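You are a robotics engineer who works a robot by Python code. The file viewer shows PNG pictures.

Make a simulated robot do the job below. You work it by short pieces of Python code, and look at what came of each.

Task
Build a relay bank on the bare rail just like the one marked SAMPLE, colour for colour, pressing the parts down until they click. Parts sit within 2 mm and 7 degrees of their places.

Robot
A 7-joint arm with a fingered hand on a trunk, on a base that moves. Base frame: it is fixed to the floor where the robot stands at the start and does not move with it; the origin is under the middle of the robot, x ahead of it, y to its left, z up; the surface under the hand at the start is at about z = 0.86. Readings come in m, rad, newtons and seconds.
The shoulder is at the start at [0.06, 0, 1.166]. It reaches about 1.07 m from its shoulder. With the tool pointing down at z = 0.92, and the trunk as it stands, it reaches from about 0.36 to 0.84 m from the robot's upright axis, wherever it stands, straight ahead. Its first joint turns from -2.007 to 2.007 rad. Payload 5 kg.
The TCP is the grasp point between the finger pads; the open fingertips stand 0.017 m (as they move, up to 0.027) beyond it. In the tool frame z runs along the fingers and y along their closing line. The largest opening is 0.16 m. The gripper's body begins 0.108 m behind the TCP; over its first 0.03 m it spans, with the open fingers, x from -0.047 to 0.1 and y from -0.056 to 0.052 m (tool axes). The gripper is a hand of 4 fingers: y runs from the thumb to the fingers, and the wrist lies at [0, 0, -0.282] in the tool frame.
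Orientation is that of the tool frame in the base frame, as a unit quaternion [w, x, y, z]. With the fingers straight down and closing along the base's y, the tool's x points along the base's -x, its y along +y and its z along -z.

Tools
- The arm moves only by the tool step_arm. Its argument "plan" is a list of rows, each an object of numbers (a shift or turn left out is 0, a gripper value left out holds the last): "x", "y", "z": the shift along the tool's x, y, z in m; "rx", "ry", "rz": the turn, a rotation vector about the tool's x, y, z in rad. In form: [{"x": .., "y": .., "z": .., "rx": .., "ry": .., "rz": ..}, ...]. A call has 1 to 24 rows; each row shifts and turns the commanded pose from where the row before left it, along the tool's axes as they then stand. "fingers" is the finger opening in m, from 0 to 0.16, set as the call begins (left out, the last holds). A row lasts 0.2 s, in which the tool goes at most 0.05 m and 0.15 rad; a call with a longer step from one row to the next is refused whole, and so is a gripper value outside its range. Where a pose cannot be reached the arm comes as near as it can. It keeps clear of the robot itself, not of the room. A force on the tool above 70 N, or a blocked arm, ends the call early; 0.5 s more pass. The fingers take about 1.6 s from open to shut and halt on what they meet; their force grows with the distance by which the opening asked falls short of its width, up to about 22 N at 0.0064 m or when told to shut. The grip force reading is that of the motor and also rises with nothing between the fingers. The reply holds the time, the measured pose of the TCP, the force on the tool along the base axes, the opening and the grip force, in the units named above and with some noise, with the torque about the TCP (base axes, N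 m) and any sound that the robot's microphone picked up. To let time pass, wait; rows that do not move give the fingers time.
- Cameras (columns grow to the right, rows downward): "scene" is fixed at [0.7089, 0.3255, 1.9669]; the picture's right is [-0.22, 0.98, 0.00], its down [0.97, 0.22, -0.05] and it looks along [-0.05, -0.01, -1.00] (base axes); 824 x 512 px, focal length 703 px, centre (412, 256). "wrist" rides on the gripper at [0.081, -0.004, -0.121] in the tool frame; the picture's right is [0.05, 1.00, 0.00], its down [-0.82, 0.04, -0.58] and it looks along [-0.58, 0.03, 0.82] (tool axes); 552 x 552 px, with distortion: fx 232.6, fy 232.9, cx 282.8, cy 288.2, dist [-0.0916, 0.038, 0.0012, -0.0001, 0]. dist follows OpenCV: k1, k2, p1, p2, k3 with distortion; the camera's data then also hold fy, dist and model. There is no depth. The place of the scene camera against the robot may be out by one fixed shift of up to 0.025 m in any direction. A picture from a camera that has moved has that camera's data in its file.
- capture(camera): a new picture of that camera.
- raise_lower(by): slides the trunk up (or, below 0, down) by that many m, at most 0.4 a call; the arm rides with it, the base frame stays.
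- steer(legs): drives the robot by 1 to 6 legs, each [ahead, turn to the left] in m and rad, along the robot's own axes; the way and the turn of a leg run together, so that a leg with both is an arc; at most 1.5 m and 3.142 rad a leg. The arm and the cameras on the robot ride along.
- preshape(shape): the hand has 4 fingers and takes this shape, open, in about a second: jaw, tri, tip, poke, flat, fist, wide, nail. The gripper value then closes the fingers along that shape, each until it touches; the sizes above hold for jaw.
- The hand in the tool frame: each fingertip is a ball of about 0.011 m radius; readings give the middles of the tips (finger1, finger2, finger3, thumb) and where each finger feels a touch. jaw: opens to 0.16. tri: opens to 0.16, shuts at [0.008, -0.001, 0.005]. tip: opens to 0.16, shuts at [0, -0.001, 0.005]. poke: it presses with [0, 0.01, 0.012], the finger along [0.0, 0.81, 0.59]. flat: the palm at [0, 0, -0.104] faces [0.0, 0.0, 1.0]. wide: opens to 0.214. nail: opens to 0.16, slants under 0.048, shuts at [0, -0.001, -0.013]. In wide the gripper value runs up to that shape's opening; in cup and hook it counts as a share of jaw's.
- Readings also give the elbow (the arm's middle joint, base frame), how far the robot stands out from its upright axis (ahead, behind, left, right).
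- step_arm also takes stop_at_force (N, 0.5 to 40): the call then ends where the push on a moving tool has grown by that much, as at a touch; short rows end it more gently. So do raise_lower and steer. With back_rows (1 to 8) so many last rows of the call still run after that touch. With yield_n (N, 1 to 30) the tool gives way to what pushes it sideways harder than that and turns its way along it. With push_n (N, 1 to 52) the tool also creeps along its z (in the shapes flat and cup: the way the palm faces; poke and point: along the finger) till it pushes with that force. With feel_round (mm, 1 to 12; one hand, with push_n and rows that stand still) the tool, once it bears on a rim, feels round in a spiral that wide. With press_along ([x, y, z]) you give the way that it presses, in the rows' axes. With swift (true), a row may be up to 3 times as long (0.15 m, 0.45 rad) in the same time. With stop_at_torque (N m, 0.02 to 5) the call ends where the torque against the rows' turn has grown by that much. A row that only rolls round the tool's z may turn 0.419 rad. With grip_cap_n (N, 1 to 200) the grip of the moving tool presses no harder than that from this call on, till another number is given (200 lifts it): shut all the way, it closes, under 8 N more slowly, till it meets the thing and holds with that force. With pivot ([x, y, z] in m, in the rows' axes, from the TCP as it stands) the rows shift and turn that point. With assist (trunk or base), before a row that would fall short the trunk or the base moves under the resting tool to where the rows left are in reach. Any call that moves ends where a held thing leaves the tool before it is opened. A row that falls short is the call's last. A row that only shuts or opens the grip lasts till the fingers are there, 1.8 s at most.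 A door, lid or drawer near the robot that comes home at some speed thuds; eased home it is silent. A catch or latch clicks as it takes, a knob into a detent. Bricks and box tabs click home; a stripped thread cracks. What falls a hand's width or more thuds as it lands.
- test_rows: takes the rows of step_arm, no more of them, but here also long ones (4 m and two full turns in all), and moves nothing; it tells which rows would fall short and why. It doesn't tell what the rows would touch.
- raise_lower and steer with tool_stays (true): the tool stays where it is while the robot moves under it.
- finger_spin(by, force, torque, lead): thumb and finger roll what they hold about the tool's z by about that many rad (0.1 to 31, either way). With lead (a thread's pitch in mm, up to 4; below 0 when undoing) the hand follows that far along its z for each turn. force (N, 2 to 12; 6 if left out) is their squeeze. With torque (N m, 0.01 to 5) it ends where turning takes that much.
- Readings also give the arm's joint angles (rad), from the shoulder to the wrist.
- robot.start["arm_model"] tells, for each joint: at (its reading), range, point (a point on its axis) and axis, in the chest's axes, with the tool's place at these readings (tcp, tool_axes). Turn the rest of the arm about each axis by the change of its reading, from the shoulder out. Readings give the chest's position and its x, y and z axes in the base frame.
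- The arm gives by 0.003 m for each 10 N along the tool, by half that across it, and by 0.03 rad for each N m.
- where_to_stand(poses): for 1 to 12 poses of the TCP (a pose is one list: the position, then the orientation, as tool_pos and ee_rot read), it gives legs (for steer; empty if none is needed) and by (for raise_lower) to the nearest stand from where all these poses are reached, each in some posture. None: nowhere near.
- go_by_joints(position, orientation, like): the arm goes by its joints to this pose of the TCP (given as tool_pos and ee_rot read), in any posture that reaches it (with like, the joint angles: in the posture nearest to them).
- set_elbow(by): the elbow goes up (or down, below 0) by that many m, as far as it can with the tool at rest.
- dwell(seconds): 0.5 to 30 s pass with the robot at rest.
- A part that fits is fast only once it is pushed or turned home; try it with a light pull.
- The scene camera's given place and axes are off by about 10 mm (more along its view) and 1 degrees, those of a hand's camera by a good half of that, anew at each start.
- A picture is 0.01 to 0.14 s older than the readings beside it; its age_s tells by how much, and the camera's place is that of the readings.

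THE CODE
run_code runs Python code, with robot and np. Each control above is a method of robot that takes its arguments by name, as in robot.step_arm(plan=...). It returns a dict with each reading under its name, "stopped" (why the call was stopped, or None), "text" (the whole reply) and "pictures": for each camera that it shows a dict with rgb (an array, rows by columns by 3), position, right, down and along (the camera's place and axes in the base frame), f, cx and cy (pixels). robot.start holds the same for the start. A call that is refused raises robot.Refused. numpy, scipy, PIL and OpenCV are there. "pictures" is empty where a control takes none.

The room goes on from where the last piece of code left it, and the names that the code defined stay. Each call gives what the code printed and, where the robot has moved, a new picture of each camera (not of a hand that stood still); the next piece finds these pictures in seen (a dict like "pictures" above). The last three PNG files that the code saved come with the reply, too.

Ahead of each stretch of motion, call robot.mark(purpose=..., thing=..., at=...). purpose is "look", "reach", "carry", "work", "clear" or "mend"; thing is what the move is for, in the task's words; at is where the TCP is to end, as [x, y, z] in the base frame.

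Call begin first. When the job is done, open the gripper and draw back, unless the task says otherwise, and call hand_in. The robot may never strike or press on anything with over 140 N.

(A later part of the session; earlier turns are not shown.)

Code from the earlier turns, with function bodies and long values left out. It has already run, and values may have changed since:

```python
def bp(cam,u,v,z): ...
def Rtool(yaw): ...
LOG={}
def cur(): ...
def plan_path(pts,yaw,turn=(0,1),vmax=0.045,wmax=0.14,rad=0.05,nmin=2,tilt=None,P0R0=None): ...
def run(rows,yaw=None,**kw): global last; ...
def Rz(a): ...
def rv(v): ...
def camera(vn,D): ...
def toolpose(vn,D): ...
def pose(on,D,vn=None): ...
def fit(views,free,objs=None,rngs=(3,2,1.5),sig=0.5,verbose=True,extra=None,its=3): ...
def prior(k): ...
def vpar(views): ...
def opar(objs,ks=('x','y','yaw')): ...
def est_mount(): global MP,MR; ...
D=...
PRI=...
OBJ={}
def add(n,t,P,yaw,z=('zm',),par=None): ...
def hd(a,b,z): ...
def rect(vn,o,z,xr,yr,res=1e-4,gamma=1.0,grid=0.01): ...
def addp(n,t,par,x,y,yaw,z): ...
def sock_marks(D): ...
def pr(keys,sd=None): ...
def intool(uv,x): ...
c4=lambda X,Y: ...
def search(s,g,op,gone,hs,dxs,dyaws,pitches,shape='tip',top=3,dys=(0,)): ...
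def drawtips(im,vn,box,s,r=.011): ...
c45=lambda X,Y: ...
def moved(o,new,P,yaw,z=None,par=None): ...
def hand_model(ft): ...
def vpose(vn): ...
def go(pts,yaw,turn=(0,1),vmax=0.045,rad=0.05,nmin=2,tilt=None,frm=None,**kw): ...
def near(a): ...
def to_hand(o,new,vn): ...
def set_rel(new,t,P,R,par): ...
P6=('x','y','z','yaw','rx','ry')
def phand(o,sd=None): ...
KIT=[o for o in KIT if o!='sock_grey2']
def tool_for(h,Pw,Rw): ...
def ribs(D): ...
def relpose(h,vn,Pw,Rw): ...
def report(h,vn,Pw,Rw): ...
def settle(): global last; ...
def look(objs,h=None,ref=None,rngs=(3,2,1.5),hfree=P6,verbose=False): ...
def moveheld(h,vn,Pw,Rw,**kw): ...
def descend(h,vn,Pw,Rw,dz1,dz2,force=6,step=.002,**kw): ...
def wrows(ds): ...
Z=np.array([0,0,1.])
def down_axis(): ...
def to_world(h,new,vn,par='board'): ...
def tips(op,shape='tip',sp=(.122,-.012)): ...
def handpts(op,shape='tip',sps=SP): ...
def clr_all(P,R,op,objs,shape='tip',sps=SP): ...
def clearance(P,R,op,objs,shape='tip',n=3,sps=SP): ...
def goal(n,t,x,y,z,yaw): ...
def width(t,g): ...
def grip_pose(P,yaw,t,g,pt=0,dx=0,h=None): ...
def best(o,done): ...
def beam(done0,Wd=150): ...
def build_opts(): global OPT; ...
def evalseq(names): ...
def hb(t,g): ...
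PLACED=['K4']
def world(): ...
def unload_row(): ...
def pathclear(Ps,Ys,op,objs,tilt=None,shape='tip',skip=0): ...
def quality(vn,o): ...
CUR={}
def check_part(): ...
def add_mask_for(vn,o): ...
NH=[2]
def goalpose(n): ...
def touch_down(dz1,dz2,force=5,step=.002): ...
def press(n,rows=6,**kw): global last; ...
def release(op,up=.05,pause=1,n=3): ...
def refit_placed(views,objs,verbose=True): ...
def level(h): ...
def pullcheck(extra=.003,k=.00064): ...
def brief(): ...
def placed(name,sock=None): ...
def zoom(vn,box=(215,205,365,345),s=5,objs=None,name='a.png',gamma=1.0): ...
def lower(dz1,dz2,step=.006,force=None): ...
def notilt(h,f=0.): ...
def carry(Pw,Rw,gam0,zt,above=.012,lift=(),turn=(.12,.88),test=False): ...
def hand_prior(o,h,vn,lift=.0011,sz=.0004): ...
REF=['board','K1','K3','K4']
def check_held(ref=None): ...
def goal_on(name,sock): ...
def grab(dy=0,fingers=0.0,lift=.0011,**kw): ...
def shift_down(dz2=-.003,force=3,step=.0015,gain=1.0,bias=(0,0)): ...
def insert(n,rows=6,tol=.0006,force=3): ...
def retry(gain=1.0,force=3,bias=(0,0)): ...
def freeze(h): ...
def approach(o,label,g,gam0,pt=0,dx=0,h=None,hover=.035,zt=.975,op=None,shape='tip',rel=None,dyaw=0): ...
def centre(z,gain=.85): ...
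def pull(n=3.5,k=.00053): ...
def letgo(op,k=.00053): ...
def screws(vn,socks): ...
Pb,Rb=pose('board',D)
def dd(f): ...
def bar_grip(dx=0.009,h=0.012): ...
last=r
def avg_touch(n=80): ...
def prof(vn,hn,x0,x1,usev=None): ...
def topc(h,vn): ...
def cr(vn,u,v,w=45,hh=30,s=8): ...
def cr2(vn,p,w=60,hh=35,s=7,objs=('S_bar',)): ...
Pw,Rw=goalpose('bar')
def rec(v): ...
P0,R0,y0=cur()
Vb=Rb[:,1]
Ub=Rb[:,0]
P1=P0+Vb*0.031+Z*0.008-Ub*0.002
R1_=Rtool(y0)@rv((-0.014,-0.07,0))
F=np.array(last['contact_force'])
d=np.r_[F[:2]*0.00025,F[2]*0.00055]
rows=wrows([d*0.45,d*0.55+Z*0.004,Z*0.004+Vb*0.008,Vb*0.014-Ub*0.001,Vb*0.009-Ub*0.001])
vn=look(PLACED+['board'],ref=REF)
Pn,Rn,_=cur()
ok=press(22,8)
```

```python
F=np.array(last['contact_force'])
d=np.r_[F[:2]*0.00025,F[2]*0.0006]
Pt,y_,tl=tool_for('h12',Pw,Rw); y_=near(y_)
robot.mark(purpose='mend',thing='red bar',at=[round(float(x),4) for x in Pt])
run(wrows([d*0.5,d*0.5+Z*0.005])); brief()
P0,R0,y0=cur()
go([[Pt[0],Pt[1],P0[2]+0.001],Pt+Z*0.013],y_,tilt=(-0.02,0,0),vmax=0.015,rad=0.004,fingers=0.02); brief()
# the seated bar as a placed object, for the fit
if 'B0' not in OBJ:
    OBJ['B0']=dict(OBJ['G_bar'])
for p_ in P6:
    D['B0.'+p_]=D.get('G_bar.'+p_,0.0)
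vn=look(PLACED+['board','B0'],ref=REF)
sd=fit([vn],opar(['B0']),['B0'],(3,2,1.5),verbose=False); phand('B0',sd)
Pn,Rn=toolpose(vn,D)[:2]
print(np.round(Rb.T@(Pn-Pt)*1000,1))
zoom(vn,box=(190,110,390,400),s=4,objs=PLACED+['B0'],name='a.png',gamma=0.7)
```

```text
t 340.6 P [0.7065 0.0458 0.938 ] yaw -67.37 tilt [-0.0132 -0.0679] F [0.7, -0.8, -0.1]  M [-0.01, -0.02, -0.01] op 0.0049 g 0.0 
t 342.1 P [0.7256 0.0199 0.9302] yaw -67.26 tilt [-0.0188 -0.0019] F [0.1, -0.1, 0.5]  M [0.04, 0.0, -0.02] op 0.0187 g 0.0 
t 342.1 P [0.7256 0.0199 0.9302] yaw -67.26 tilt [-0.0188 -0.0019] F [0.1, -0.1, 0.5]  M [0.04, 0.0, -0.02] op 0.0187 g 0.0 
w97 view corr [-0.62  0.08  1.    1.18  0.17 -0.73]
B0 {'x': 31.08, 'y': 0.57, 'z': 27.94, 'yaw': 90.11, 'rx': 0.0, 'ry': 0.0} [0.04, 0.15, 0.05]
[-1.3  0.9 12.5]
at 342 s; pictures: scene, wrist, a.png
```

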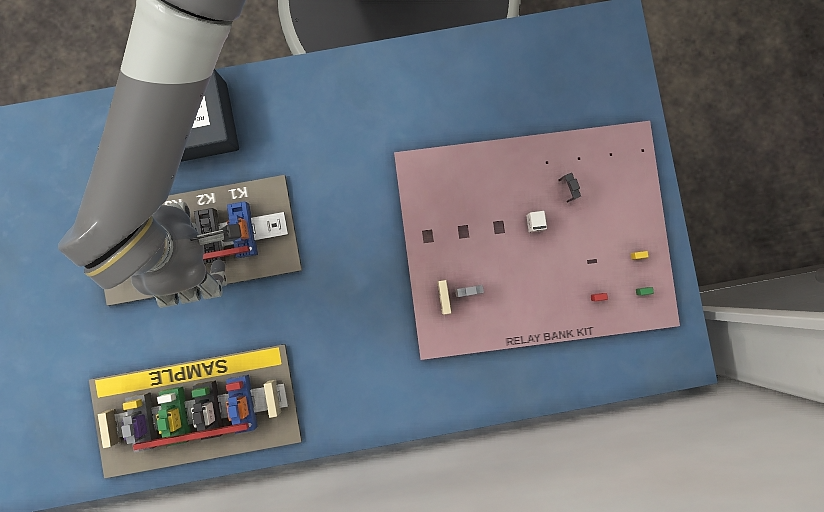

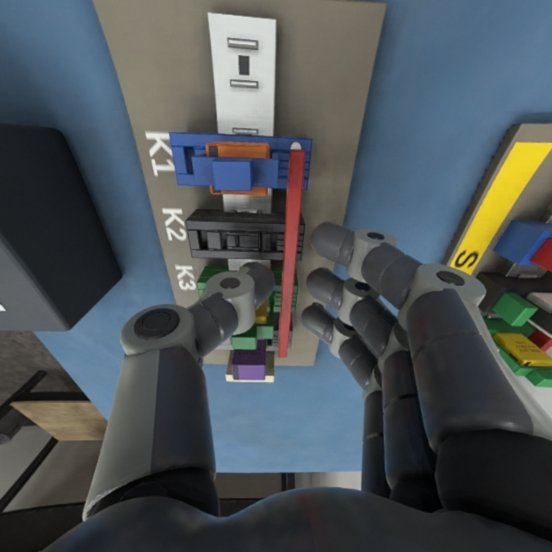

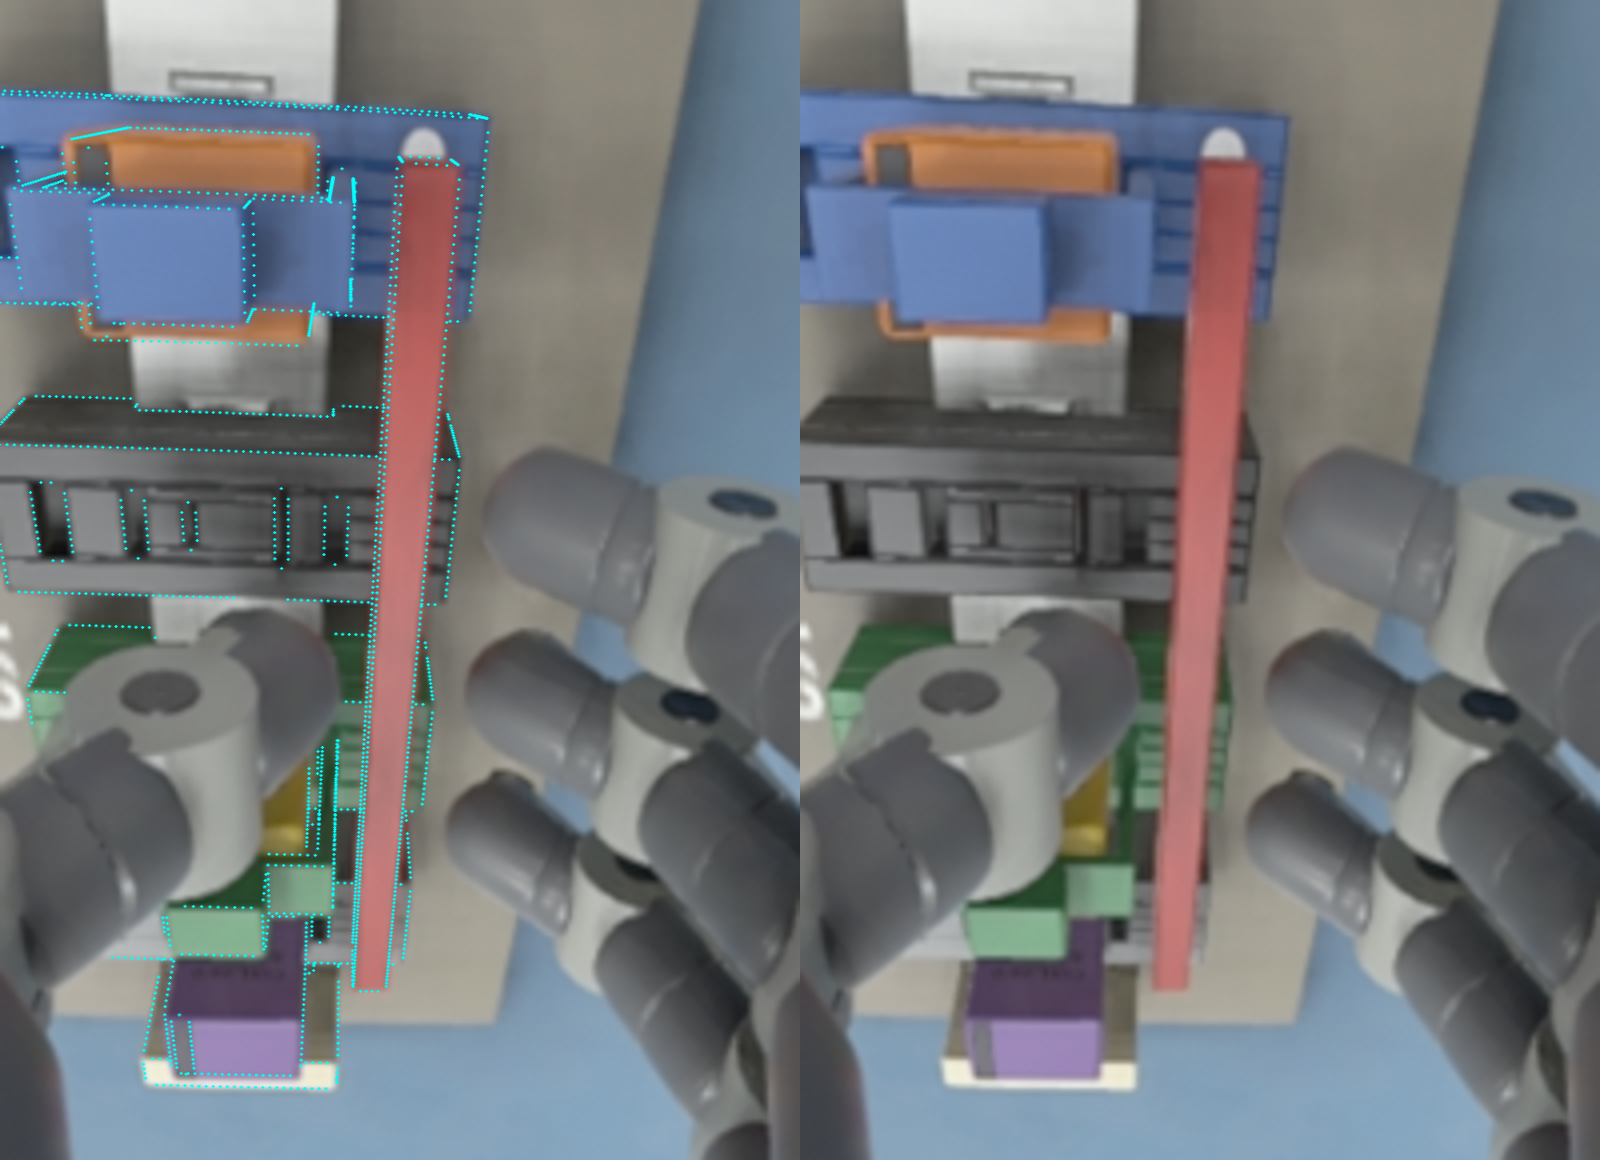

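```python
Pt2=Pt+Z*0.0004
go([[Pt2[0],Pt2[1],Pt2[2]+0.007],Pt2],y_,frm=vn,vmax=0.006,rad=0.003,tilt=(-0.016,0,0),stop_at_force=4); brief()
run([{}],fingers=0.0); brief()
vn=look(PLACED+['board'],ref=REF)
h='h%d'%NH[0]; NH[0]+=1
hand_prior('B0',h,vn,0.0002)
D[h+'.rx']=np.radians(0.8); PRI[h+'.rx']=(np.radians(0.8),0.0005); PRI[h+'.ry']=(D[h+'.ry'],0.004)
LOG[vn]['objs'].append(h); CUR['h_']=h; CUR['vn']=vn
sd=fit([vn],opar([h],P6),[h],(2.5,1.5,1.2),verbose=False); phand(h,sd); print(quality(vn,h))
run(wrows([Z*0.002,Z*0.003,Z*0.004,Z*0.005]),stop_at_force=4); brief()
```

```text
t 343.2 P [0.7272 0.0201 0.9182] yaw -67.26 tilt [-0.0181 -0.0012] F [0.5, 0.1, -0.2]  M [-0.02, 0.0, 0.01] op 0.0187 g 0.0 
t 343.2 P [0.7272 0.0201 0.9182] yaw -67.26 tilt [-0.0181 -0.0012] F [0.5, 0.1, -0.2]  M [-0.02, 0.0, 0.01] op 0.0187 g 0.0 
t 344.7 P [0.727  0.0201 0.9185] yaw -67.38 tilt [-0.0206  0.0012] F [-0.7, -0.8, 0.1] [-0.35, -0.1, 0.17] M [0.01, 0.0, -0.04] op 0.0018 g 21.9 
    ['touch: [[0.0305, 0.0038, 0.0064], [-0.0002, 0.0041, 0.0062], [-0.03, 0.0046, 0.0056], [0.0002, -0.0043, 0.0043]]']
w98 view corr [-0.45  1.16  1.7  -0.57 -0.56  0.24]
h13 {'x': 8.17, 'y': -0.08, 'z': -17.37, 'yaw': -179.78, 'rx': 0.8, 'ry': -0.01} [0.13, 0.06, 0.3, 0.06, 0.03, 0.19]
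(324, 0.4, 0.49)
t 346.0 P [0.7273 0.0209 0.9312] yaw -67.31 tilt [-0.0186  0.0007] F [-0.4, 0.3, -1.1]  M [0.04, -0.01, -0.02] op 0.0011 g 21.7 
    ['touch: [[0.0302, 0.0046, 0.0055], [-0.0002, 0.0049, 0.006], [-0.0306, 0.0037, 0.0059], [0.0005, -0.0038, 0.0051]]']
at 346 s; pictures: scene, wrist
```

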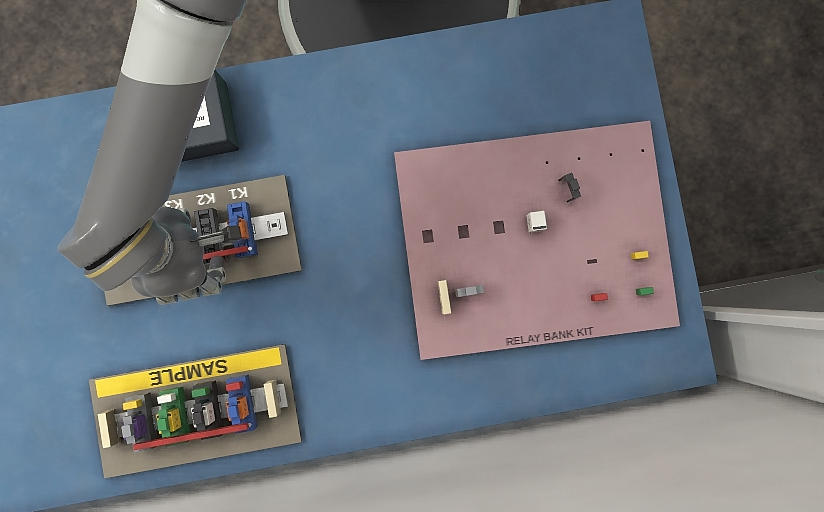

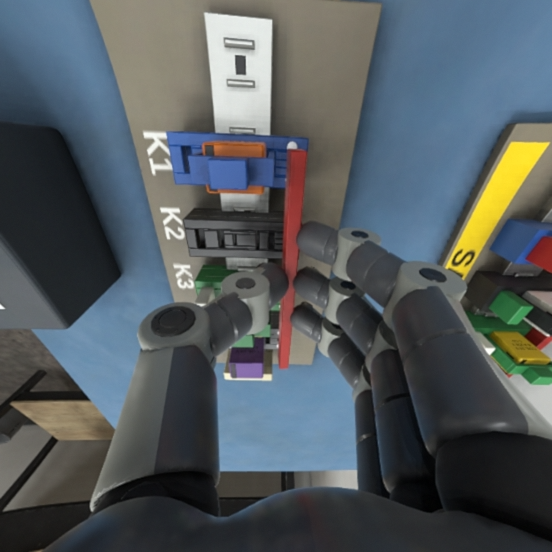

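```python
PRI[h+'.rx']=(np.radians(5),0.2); D[h+'.rx']=np.radians(7); D[h+'.y']-=0.0012
check_held()
print(topc(h,CUR['vn']))
zoom(CUR['vn'],box=(265,135,325,215),s=12,objs=[h],name='a.png')
zoom(CUR['vn'],box=(255,320,315,380),s=12,objs=[h],name='b.png')
```

```text
h13 {'x': 7.89, 'y': -1.32, 'z': -17.41, 'yaw': -179.25, 'rx': 6.79, 'ry': 0.02} [0.16, 0.05, 0.3, 0.04, 0.29, 0.19]
w99 view corr [-0.59  0.42  0.99 -0.51  0.47 -1.92]
quality (322, 0.75, 0.28)
offset mm [ 1.38 -1.16 14.48] deg [5.69 0.06 0.71]
[-7.86    0.2926  3.8672]
at 346 s; pictures: a.png, b.png
```

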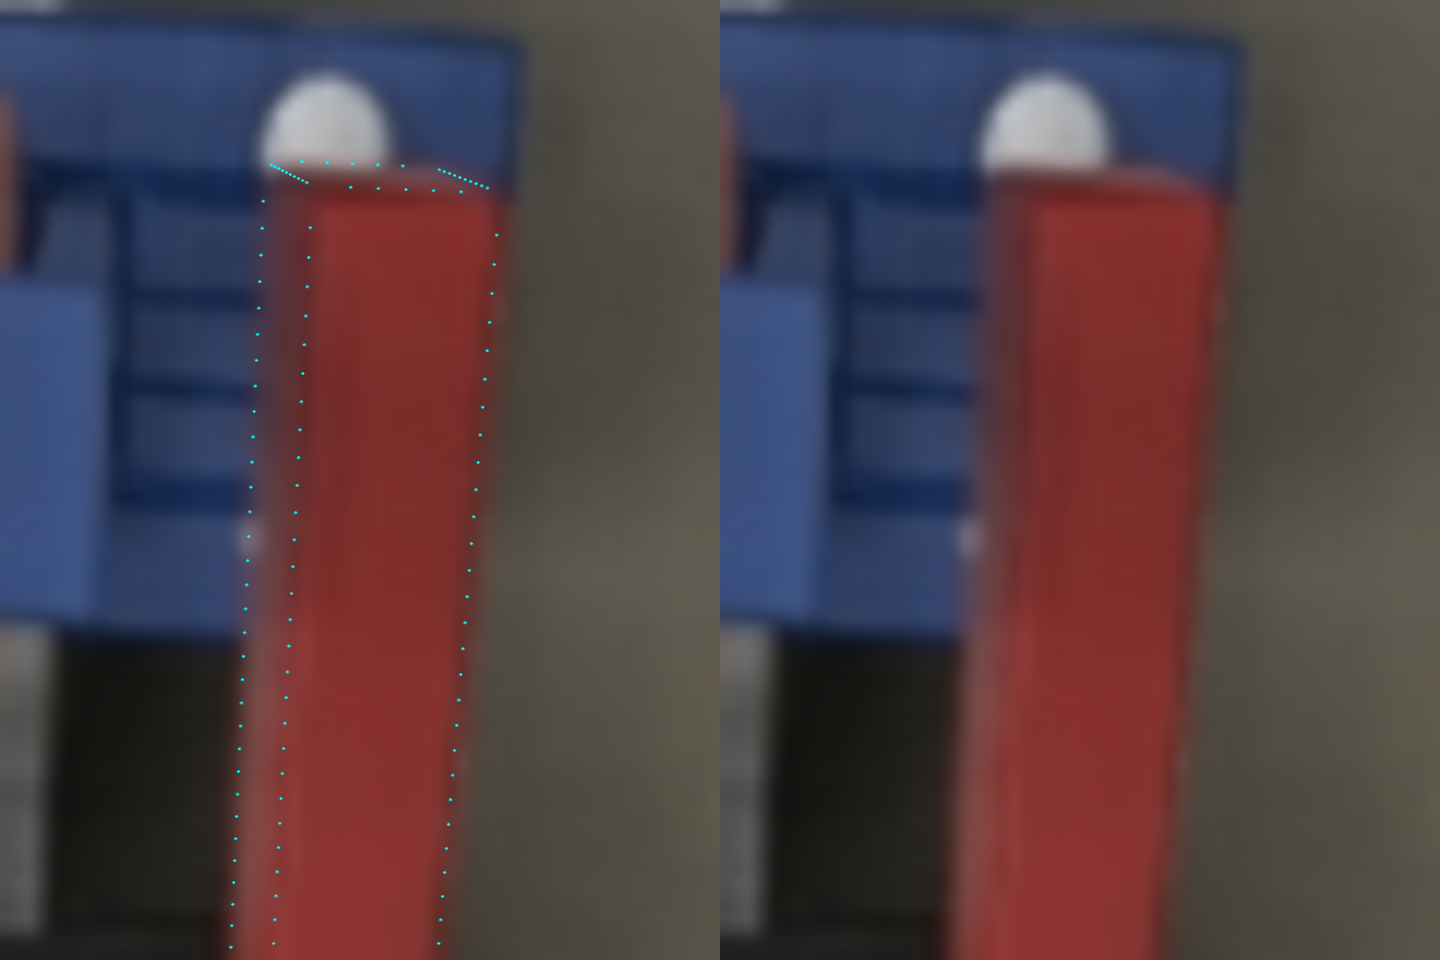

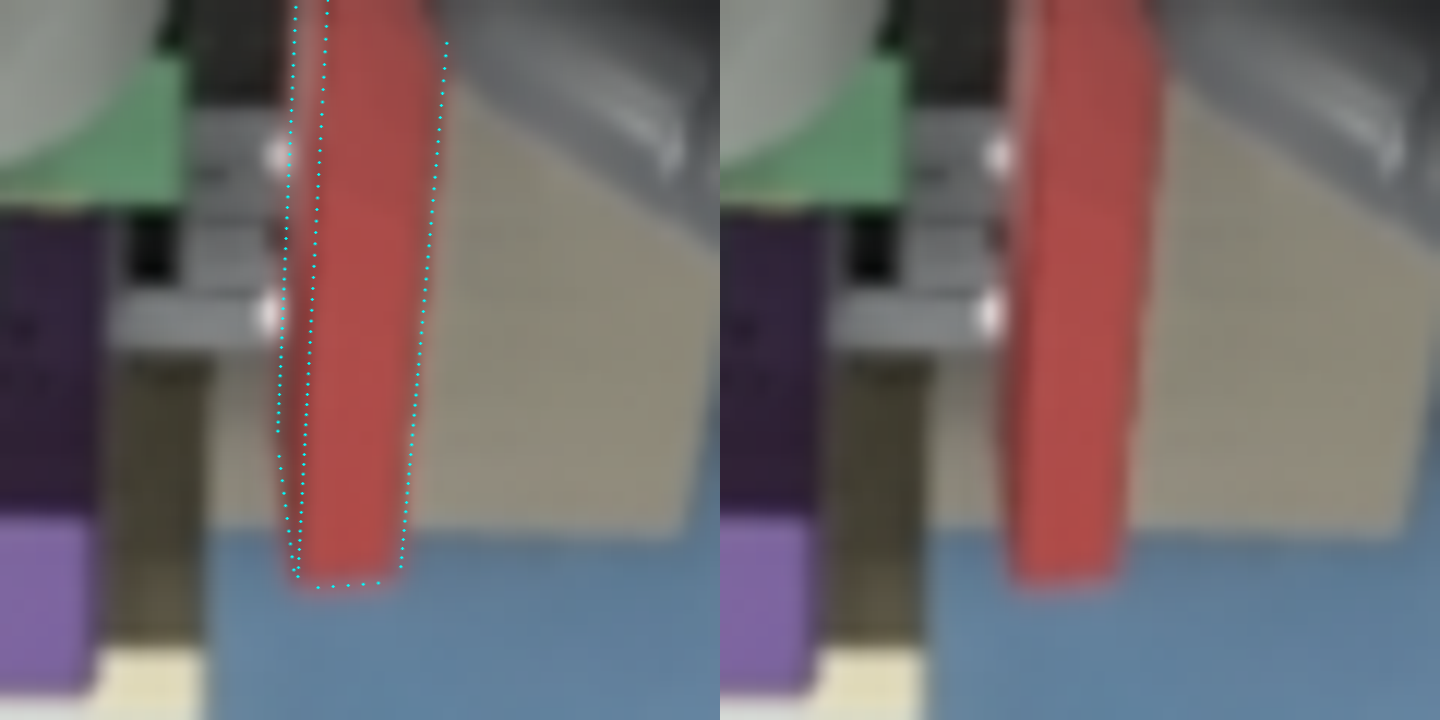

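```python
check_held_board=check_held
def check_held_mat(ref=None):
    c=CUR
    vn=look(KIT+['mat'],c['h_']); c['vn']=vn
    print('quality',quality(vn,c['h_']))
    return report(c['h_'],vn,c['Pw'],c['Rw'])
check_held=check_held_mat
PRI[h+'.rx']=(D[h+'.rx'],0.02)
Pk,Rk=pose('bar',D)
Pm_,Rm_=Pk.copy(),Rk@Rz(np.pi)
Pt,y_,tl=tool_for(h,Pm_,Rm_); print(Pt,np.degrees(y_),tl)
for dz in (0.04,0.015,0.003): print(dz,clearance(Pt+Z*dz,Rtool(y_)@rv(tl),0.004,KIT,'jaw'))
P0,R0,y0=cur()
yy=y_+2*np.pi*np.round((np.radians(-250)-y_)/2/np.pi)
rows,Ps,Ys=plan_path([[P0[0],P0[1],1.01],[Pt[0],Pt[1],1.01],Pt+Z*0.03],yy,turn=(0.13,0.86),tilt=tl,rad=0.04)
print(len(rows),pathclear(Ps,Ys,0.004,KIT+PLACED+['box'],shape='jaw'))
for P_,Y_ in zip(Ps,Ys): print(np.round(P_,3),round(np.degrees(Y_)))
print(robot.test_rows(plan=rows[:24])['text'])
```

```text
[0.4435 0.5642 0.8921] 108.90783796104459 [-0.1185  0.0019 -0.0001]
0.04 [(28.3, 'clip_black', 'th'), (91.5, 'rel_white', 'th'), (99, 'clip_grey', '')]
0.015 [(23.1, 'clip_black', 'th'), (80.4, 'rel_white', 'th'), (99, 'clip_grey', '')]
0.003 [(18.0, 'clip_black', 'th'), (75.7, 'rel_white', 'th'), (96.4, 'tag_yellow', 'th')]
30 ((13.0, 'R3', 'th'), 0)
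[0.727 0.021 0.947] -67
[0.727 0.022 0.983] -67
[0.713 0.049 1.01 ] -67
[0.701 0.071 1.01 ] -75
[0.691 0.091 1.01 ] -83
[0.68  0.112 1.01 ] -90
[0.669 0.132 1.01 ] -98
[0.658 0.153 1.01 ] -106
[0.648 0.173 1.01 ] -114
[0.637 0.194 1.01 ] -122
[0.626 0.215 1.01 ] -129
[0.615 0.235 1.01 ] -137
[0.605 0.256 1.01 ] -145
[0.594 0.276 1.01 ] -153
[0.583 0.297 1.01 ] -161
[0.572 0.317 1.01 ] -168
[0.562 0.338 1.01 ] -176
[0.551 0.359 1.01 ] -184
[0.54  0.379 1.01 ] -192
[0.529 0.4   1.01 ] -200
[0.519 0.42  1.01 ] -207
[0.508 0.441 1.01 ] -215
[0.497 0.462 1.01 ] -223
[0.486 0.482 1.01 ] -231
[0.476 0.503 1.01 ] -239
[0.465 0.523 1.01 ] -246
[0.451 0.55  1.004] -251
[0.443 0.564 0.966] -251
[0.443 0.564 0.934] -251
[0.443 0.564 0.922] -251
every row is in reach
fingertips at the last pose, as now bent (base frame): [[0.497, 0.452, 1.003], [0.478, 0.475, 1.003], [0.459, 0.499, 1.003], [0.498, 0.491, 1.003]]
at 346 s; pictures: scene, wrist
```

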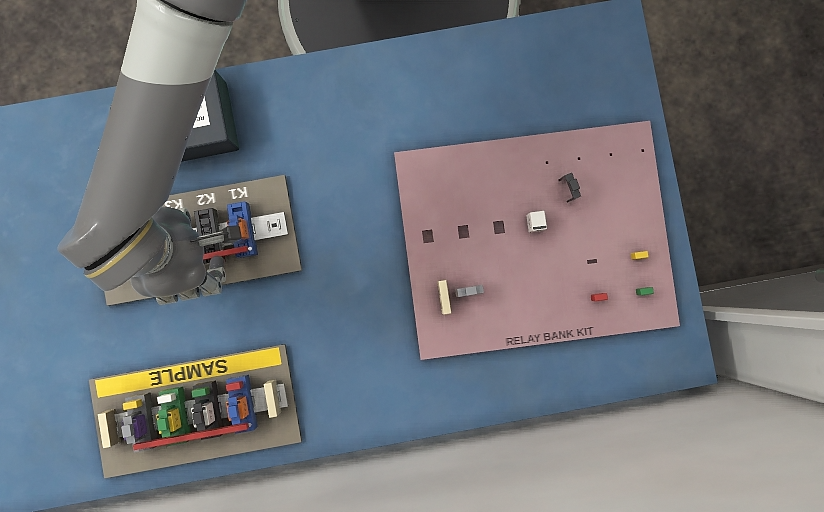

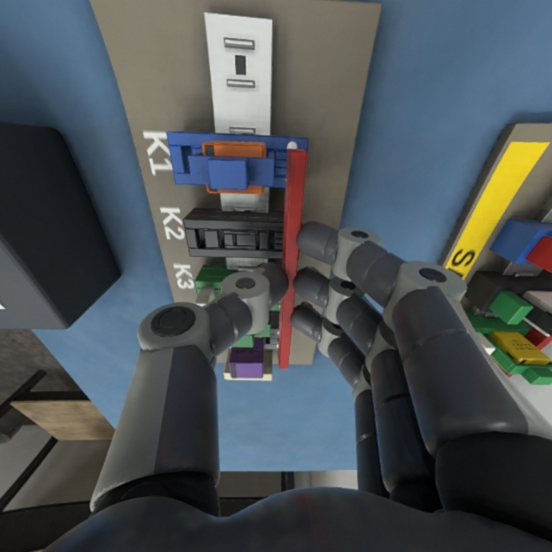

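```python
CUR.update(Pw=Pm_,Rw=Rm_)
robot.mark(purpose='mend',thing='red bar',at=[round(float(x),4) for x in Pt])
rows,Ps,Ys=plan_path([[P0[0],P0[1],1.01],[Pt[0],Pt[1],1.01],Pt+Z*0.02],yy,turn=(0.13,0.85),tilt=tl,rad=0.04)
run(rows,yy); brief(); settle(); check_held()
zoom(CUR['vn'],box=(230,110,360,400),s=4,objs=KIT+[CUR['h_']],name='a.png',gamma=0.8)
```

```text
t 353.1 P [0.4457 0.5652 0.9095] yaw -251.39 tilt [-0.1216  0.0066] F [-0.3, -0.5, -0.2]  M [0.02, -0.01, 0.01] op 0.0013 g 22.0 
    ['touch: [[0.0298, 0.0041, 0.0058], [0.0001, 0.0038, 0.0061], [-0.0303, 0.0031, 0.0063], [0.0003, -0.0045, 0.0055]]']
h13 {'x': 7.95, 'y': -1.61, 'z': -17.16, 'yaw': -179.69, 'rx': 7.16, 'ry': 0.18} [0.17, 0.08, 0.29, 0.04, 0.37, 0.19]
w100 view corr [0.69 0.77 0.74 0.81 2.26 0.87]
quality (320, 0.71, 0.27)
offset mm [-1.64  0.87 17.08] deg [ 0.25 -0.2  -0.71]
at 354 s; pictures: scene, wrist, a.png
```

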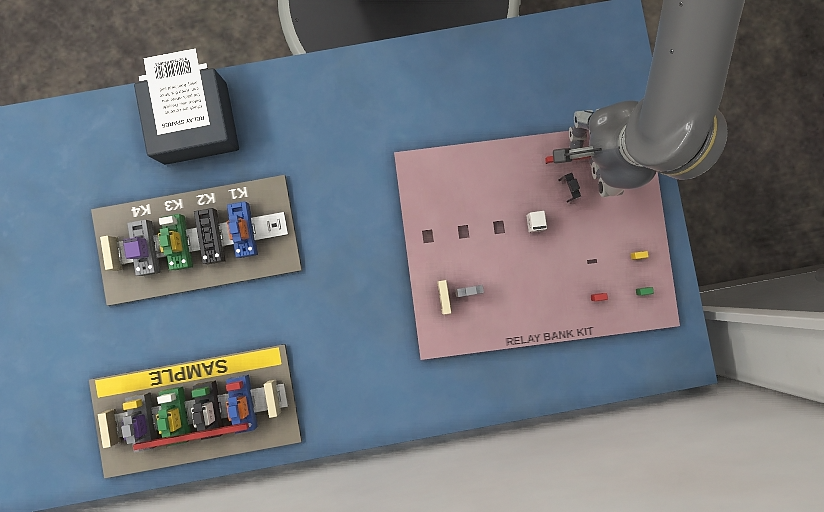

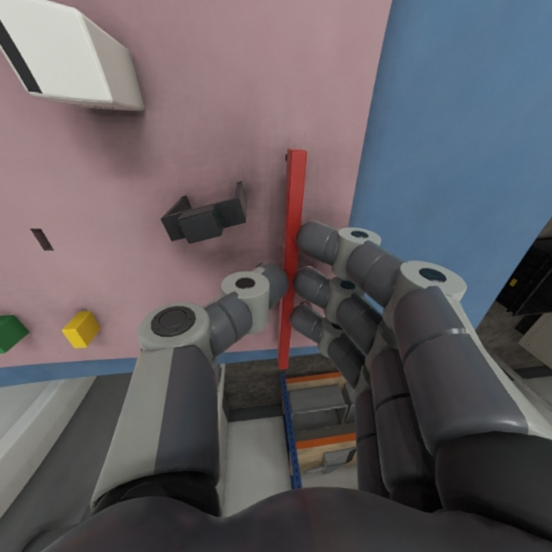

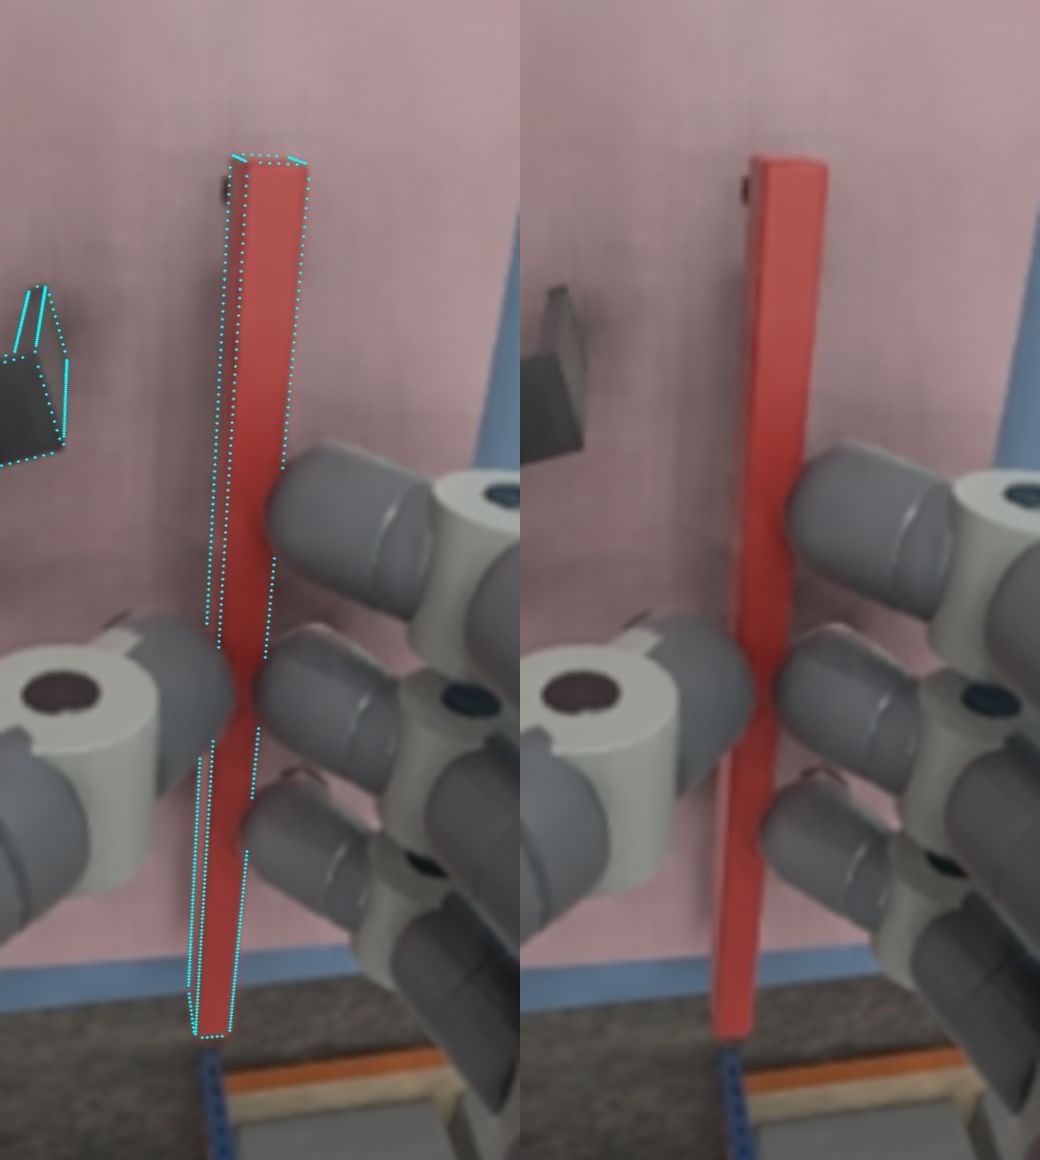

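```python
cam=camera(CUR['vn'],D)
im=LOG[CUR['vn']]['rgb'].astype(int)
print(im[151:165,282:290,0])
for u,v in [(285.1,154.0),(285.0,160.6)]:
    print(np.round(Rm_.T@(bp(cam,u,v,D['zm'])-Pm_)*1000,2))
centre(.0105)
```

```text
[[132 131 130 130 131 113 105 111]
 [131 130 128 130 130 113 106 110]
 [130 128 126 124 119 109 105 110]
 [126 125 122 102  83  93 104 111]
 [122 122 119  91  61  87 104 112]
 [120 121 118  88  58  88 106 112]
 [118 119 114  79  54  89 106 112]
 [117 118 113  76  57  92 107 113]
 [117 117 112  78  62  92 106 113]
 [118 118 114  88  74  93 106 113]
 [117 117 114 102  93  97 105 112]
 [117 116 115 113 110 102 105 112]
 [116 115 114 113 111 103 105 112]
 [116 115 114 114 109 101 104 110]]
[77.26  2.32  0.  ]
[73.66  2.23  0.  ]
t 354.5 P [0.4466 0.5638 0.9021] yaw -250.97 tilt [-0.1215  0.0057] F [0.0, 0.1, -0.8] [-0.33, 0.1, -0.45] M [0.02, -0.01, 0.05] op 0.0013 g 21.6 
    ['touch: [[0.0292, 0.0039, 0.0057], [-0.0005, 0.0042, 0.0068], [-0.03, 0.0037, 0.0063], [0.0, -0.0039, 0.0052]]']
h13 {'x': 8.01, 'y': -1.55, 'z': -17.18, 'yaw': -179.75, 'rx': 6.74, 'ry': 0.21} [0.16, 0.08, 0.29, 0.04, 0.4, 0.19]
w101 view corr [ 0.13  0.48  1.96 -0.02  0.64 -0.27]
quality (320, 0.68, 0.26)
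offset mm [-0.57 -0.11 10.17] deg [-0.23 -0.17 -0.28]
at 355 s; pictures: scene, wrist
```

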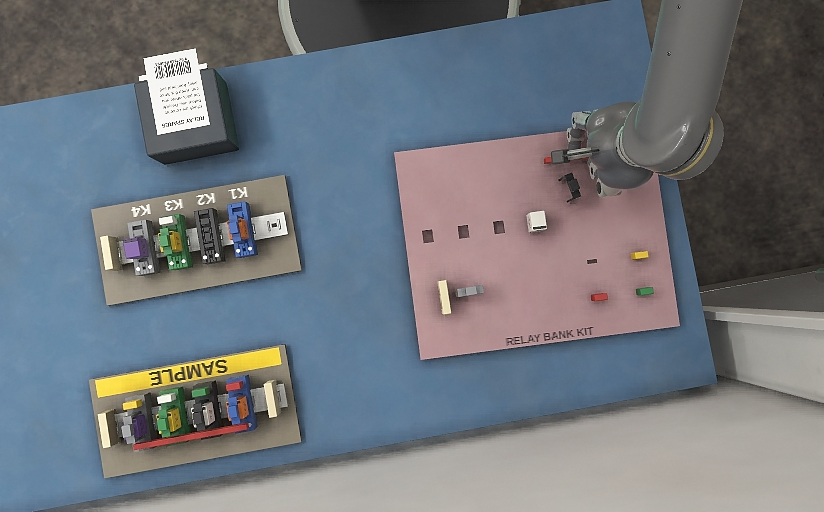

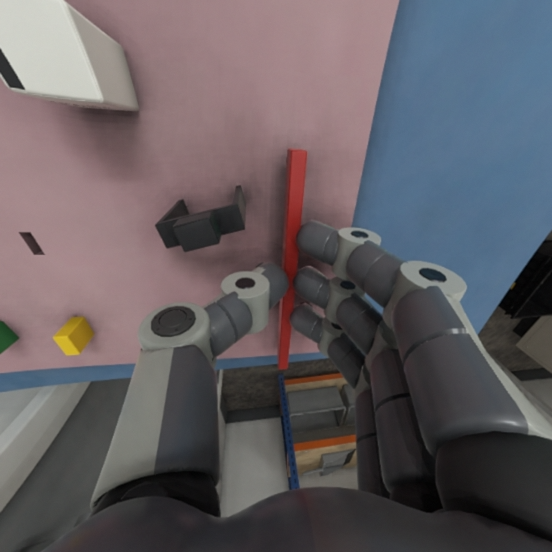

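```python
_mark=robot.mark
d,e=relpose(h,CUR['vn'],Pm_,Rm_)
d=d-np.array([0.00045,0.0002,0])
side=-(Rm_@np.array([d[0],d[1],0]))*0.9
robot.mark(purpose='mend',thing='red bar',at=[round(float(x),4) for x in cur()[0]-Rm_@d])
rows=wrows([side-Z*0.0003,-Z*0.0007]+[-Z*0.0015]*7)
t=cur()[1].T@(-Z*e[2]); rows[0].update(rx=float(t[0]),ry=float(t[1]),rz=float(t[2]))
run(rows,stop_at_force=3); brief(); check_held()
```

```text
t 356.9 P [0.4458 0.5635 0.894 ] yaw -250.37 tilt [-0.1212  0.0074] F [0.4, 0.9, 0.8]  M [0.05, -0.01, 0.0] op 0.0014 g 22.0 STOP stopped in row 9: the force on the tool changed by as much as was aske
    ['touch: [[0.0305, 0.0041, 0.006], [-0.0005, 0.0042, 0.0065], [-0.0298, 0.0047, 0.0065], [0.0009, -0.0053, 0.0062]]']
h13 {'x': 7.88, 'y': -1.44, 'z': -17.04, 'yaw': -179.76, 'rx': 6.2, 'ry': 0.25} [0.14, 0.15, 0.33, 0.05, 0.69, 0.2]
w102 view corr [ 0.56  0.64  0.39  2.08  2.11 -0.1 ]
quality (320, 0.7, 0.26)
offset mm [0.06 0.41 1.77] deg [-0.71 -0.11  0.17]
at 357 s; pictures: scene, wrist
```

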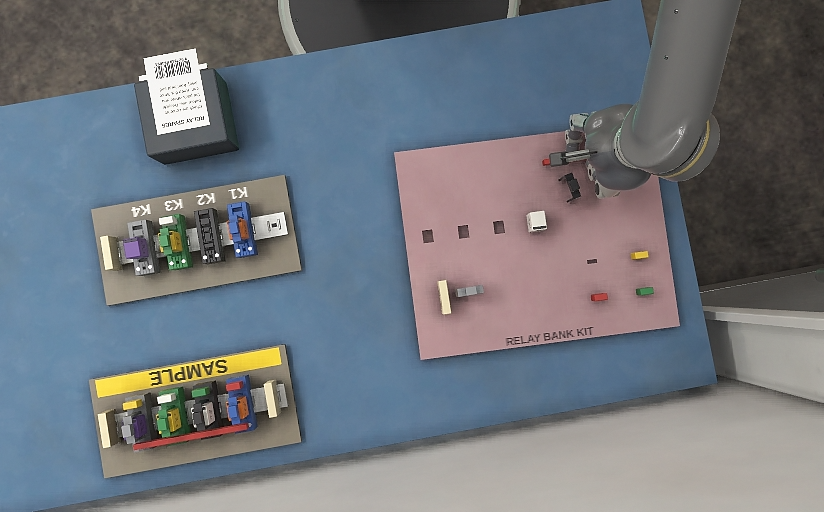

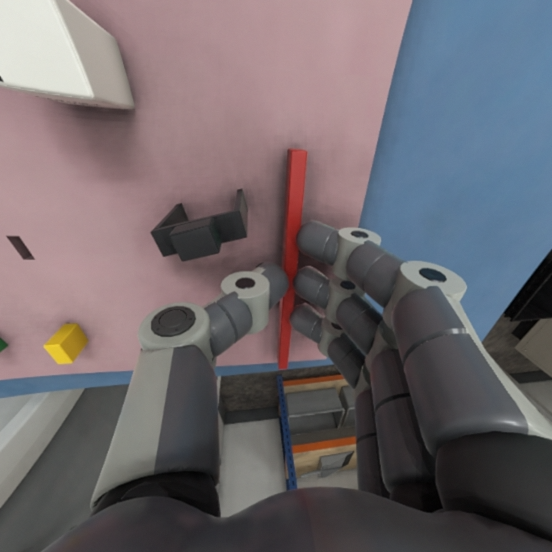

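```python
D['bar.yaw']=D['bar.yaw']  # same line, now end for end
Pk=Pm_+Rm_@np.array([0.0004,0.0003,0]); D['bar.x'],D['bar.y']=Pk[0],Pk[1]
KIT.append('bar')
robot.mark(purpose='mend',thing='red bar',at=[0.4379,0.5801,0.8935])
run(wrows([Z*0.0002,Z*0.0004,Z*0.004,Z*0.010]),fingers=0.022); brief()
gam=D['bar.yaw']-np.pi
Rt=Rtool(gam)@rv((-0.055,0,0))
Pg=Pk+Z*0.0140+Rtool(gam)[:,0]*0.009-Rt@np.array([0,-0.001,0.0052])
P0,R0,y0=cur()
rows1,Ps,Ys=plan_path([[P0[0],P0[1],0.94],[(P0[0]+Pg[0])/2,(P0[1]+Pg[1])/2,0.962]],y0+0.15,(0.6,1),tilt=(0,0,0),rad=0.015)
turn=gam-(y0+0.15)-0.15
n=int(np.ceil(abs(turn)/0.41)); rows2=[{'rz':float(-turn/n)}]*n
rows3,_,_=plan_path([[Pg[0],Pg[1],0.945],Pg+Z*0.025],gam,(0,0.45),tilt=(-0.055,0,0),rad=0.015,P0R0=(Ps[-1],Rtool(gam-0.15),gam-0.15))
rows=rows1+rows2+rows3
print(len(rows1),n,len(rows3),np.degrees(turn))
print(min(clearance(Ps[-1],Rtool(y0+a_),0.022,KIT,'jaw',n=1)[0] for a_ in np.linspace(0,np.pi,13)))
t=robot.test_rows(plan=rows)['text']; print(t)
if 'every row' in t:
    run(rows,gam); brief(); settle()
    CUR.update(o='bar',gam=gam)
    check_part()
    zoom(CUR['vn'],box=(200,60,380,420),s=3,objs=KIT,name='a.png')
```

```text
t 358.9 P [0.4461 0.562  0.9093] yaw -250.40 tilt [-0.1213  0.0074] F [-0.7, 0.0, 0.2]  M [0.02, -0.01, 0.01] op 0.0223 g 0.0 
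4 7 4 162.87994553925202
(24.1, 'clip_black', 'f1')
every row is in reach
fingertips at the last pose, as now bent (base frame): [[0.448, 0.616, 0.914], [0.46, 0.588, 0.913], [0.47, 0.56, 0.914], [0.416, 0.573, 0.913]]
t 362.4 P [0.4385 0.5814 0.9181] yaw -70.21 tilt [-0.0539  0.0038] F [-0.8, 0.2, -0.7]  M [0.0, 0.0, 0.0] op 0.0222 g 0.1 
w103 view corr [ 0.9  -0.73  0.07 -1.44 -1.67  1.18]
bar moved [-0.2  -0.08  0.  ] -0.09 quality (327, 0.37, 0.31) tips [[0.0298, 0.0222, 0.0059], [-0.0007, 0.022, 0.0074], [-0.0299, 0.0219, 0.0063], [0.0, -0.0242, 0.0047]]
at 363 s; pictures: scene, wrist, a.png
```

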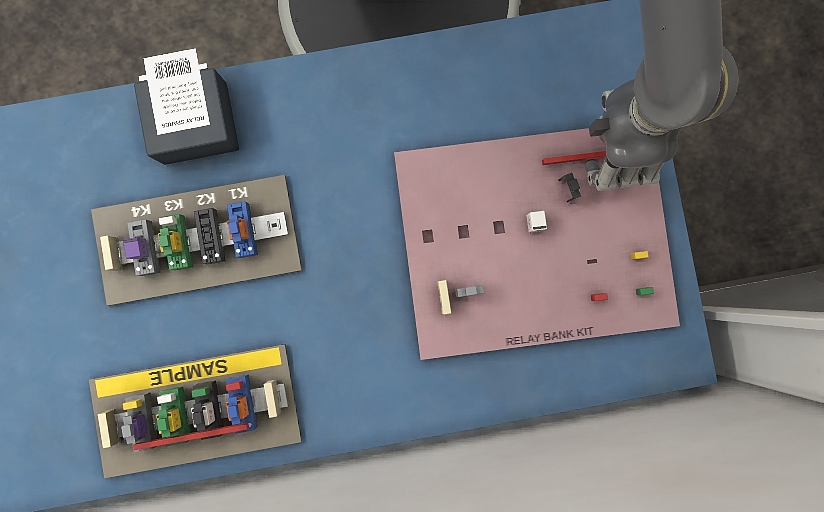

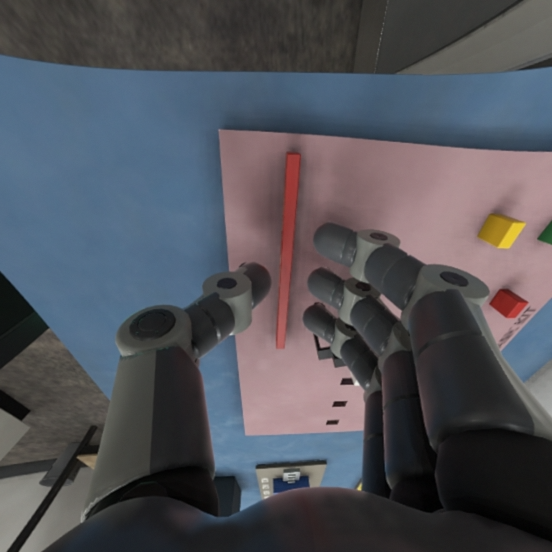

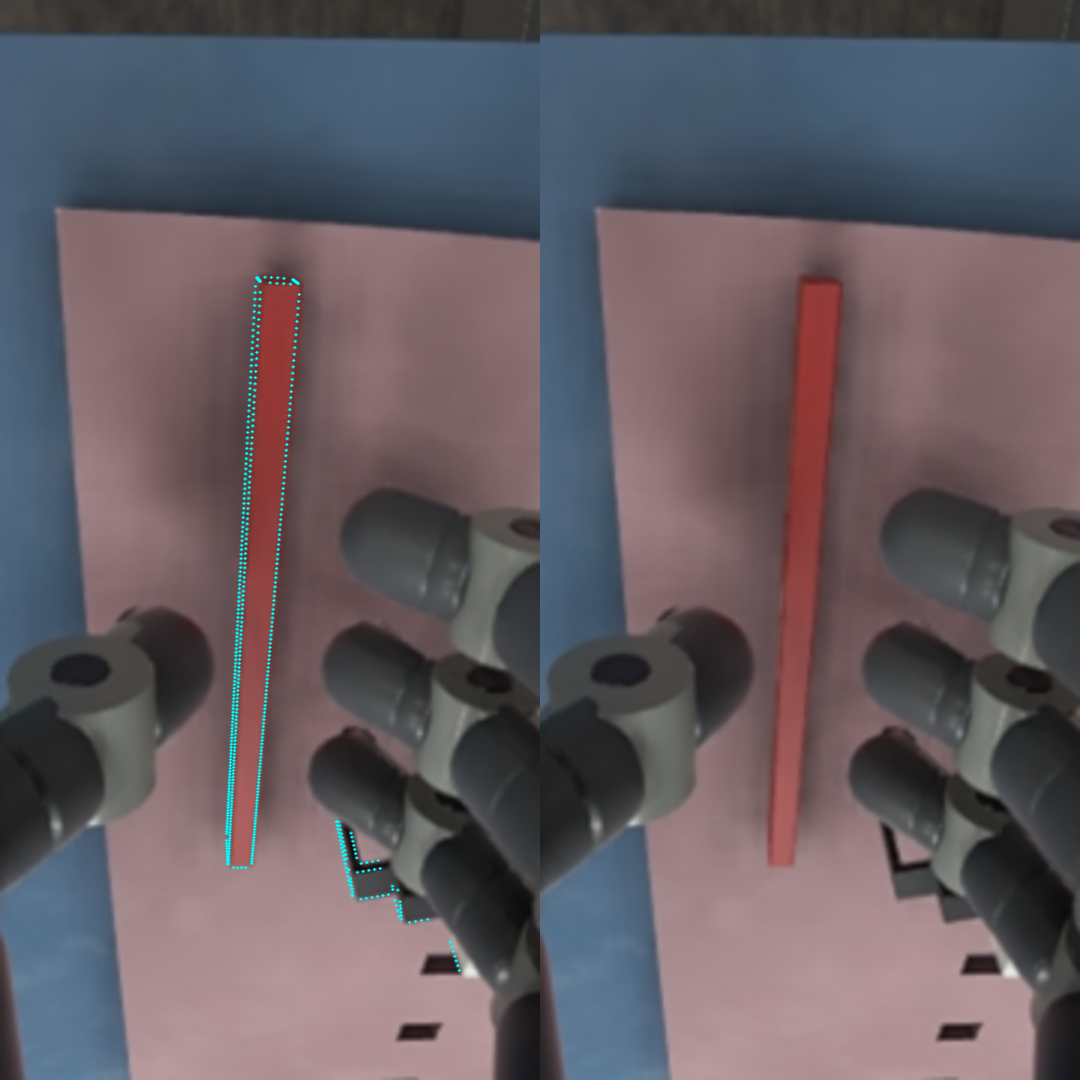

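```python
Pk,Rk=pose('bar',D); gam=near(D['bar.yaw']-np.pi)
Rt=Rtool(gam)@rv((-0.058,0,0))
Pg=Pk-Rt@np.array([-0.0092,-0.0018,0.0183])
P0=vpose(CUR['vn'])[0]
go([[Pg[0],Pg[1],Pg[2]+(P0[2]-Pg[2])*0.6],Pg],gam,frm=CUR['vn'],vmax=0.009,rad=0.005,tilt=(-0.058,0,0),stop_at_force=4)
run([{}],fingers=0.0); brief()
KIT.remove('bar')
vn=look(KIT+['mat'])
h='h%d'%NH[0]; NH[0]+=1
hand_prior('bar',h,vn,0.0002)
D[h+'.rx']=np.radians(2.0); PRI[h+'.rx']=(np.radians(2.0),0.03); PRI[h+'.ry']=(D[h+'.ry'],0.004)
LOG[vn]['objs'].append(h); CUR['h_']=h; CUR['vn']=vn
sd=fit([vn],opar([h],P6),[h],(2.5,1.5,1.2),verbose=False); phand(h,sd); print(quality(vn,h))
check_held=check_held_board
if last['grasp_force']>15 and last['opening']>0.0005:
    Pw,Rw=goalpose('bar')
    carry(Pw,Rw,-67,1.005,above=0.034,lift=(.003,.006,.010))
    zoom(CUR['vn'],box=(265,135,325,215),s=12,objs=[h],name='a.png')
```

```text
t 364.6 P [0.4391 0.5783 0.8931] yaw -70.19 tilt [-0.0606 -0.0061] F [0.4, 0.1, 0.5]  M [0.07, 0.0, 0.03] op 0.0222 g 0.1 
t 365.9 P [0.4392 0.5782 0.8929] yaw -70.19 tilt [-0.0606 -0.0062] F [-0.4, -0.5, 0.0] [0.59, -0.02, 0.6] M [-0.01, 0.01, 0.03] op 0.0044 g 21.2 
    ['touch: [[0.0298, 0.0028, 0.0057], [0.0, 0.0032, 0.0066], [-0.0306, 0.0033, 0.0054], [-0.0001, -0.006, 0.0059]]']
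w104 view corr [-1.62  0.28  1.06  0.82  0.27 -1.36]
h14 {'x': 9.13, 'y': -1.45, 'z': -17.96, 'yaw': 180.12, 'rx': 2.28, 'ry': -0.25} [0.13, 0.14, 0.3, 0.05, 0.61, 0.19]
(318, 0.5, 0.41)
rows 19 path clearance ((13.0, 'clip_black', 'f3'), 0)
t 370.8 P [0.7225 0.0198 0.9491] yaw -67.83 tilt [-0.0415  0.0004] F [0.5, -0.5, 0.3]  M [0.01, -0.03, 0.0] op 0.0043 g 22.5 
    ['touch: [[0.03, 0.0028, 0.0056], [0.0, 0.0031, 0.0053], [-0.0306, 0.0035, 0.0067], [-0.0003, -0.0057, 0.0063]]']
h14 {'x': 8.98, 'y': -1.52, 'z': -17.91, 'yaw': 179.76, 'rx': 3.8, 'ry': -0.19} [0.11, 0.08, 0.3, 0.05, 0.39, 0.19]
w105 view corr [-0.62  0.69  0.39 -0.21 -0.07 -0.61]
quality (310, 0.71, 0.2)
offset mm [ 1.02  3.51 31.13] deg [ 1.4  -0.25 -0.85]
at 371 s; pictures: scene, wrist, a.png
```

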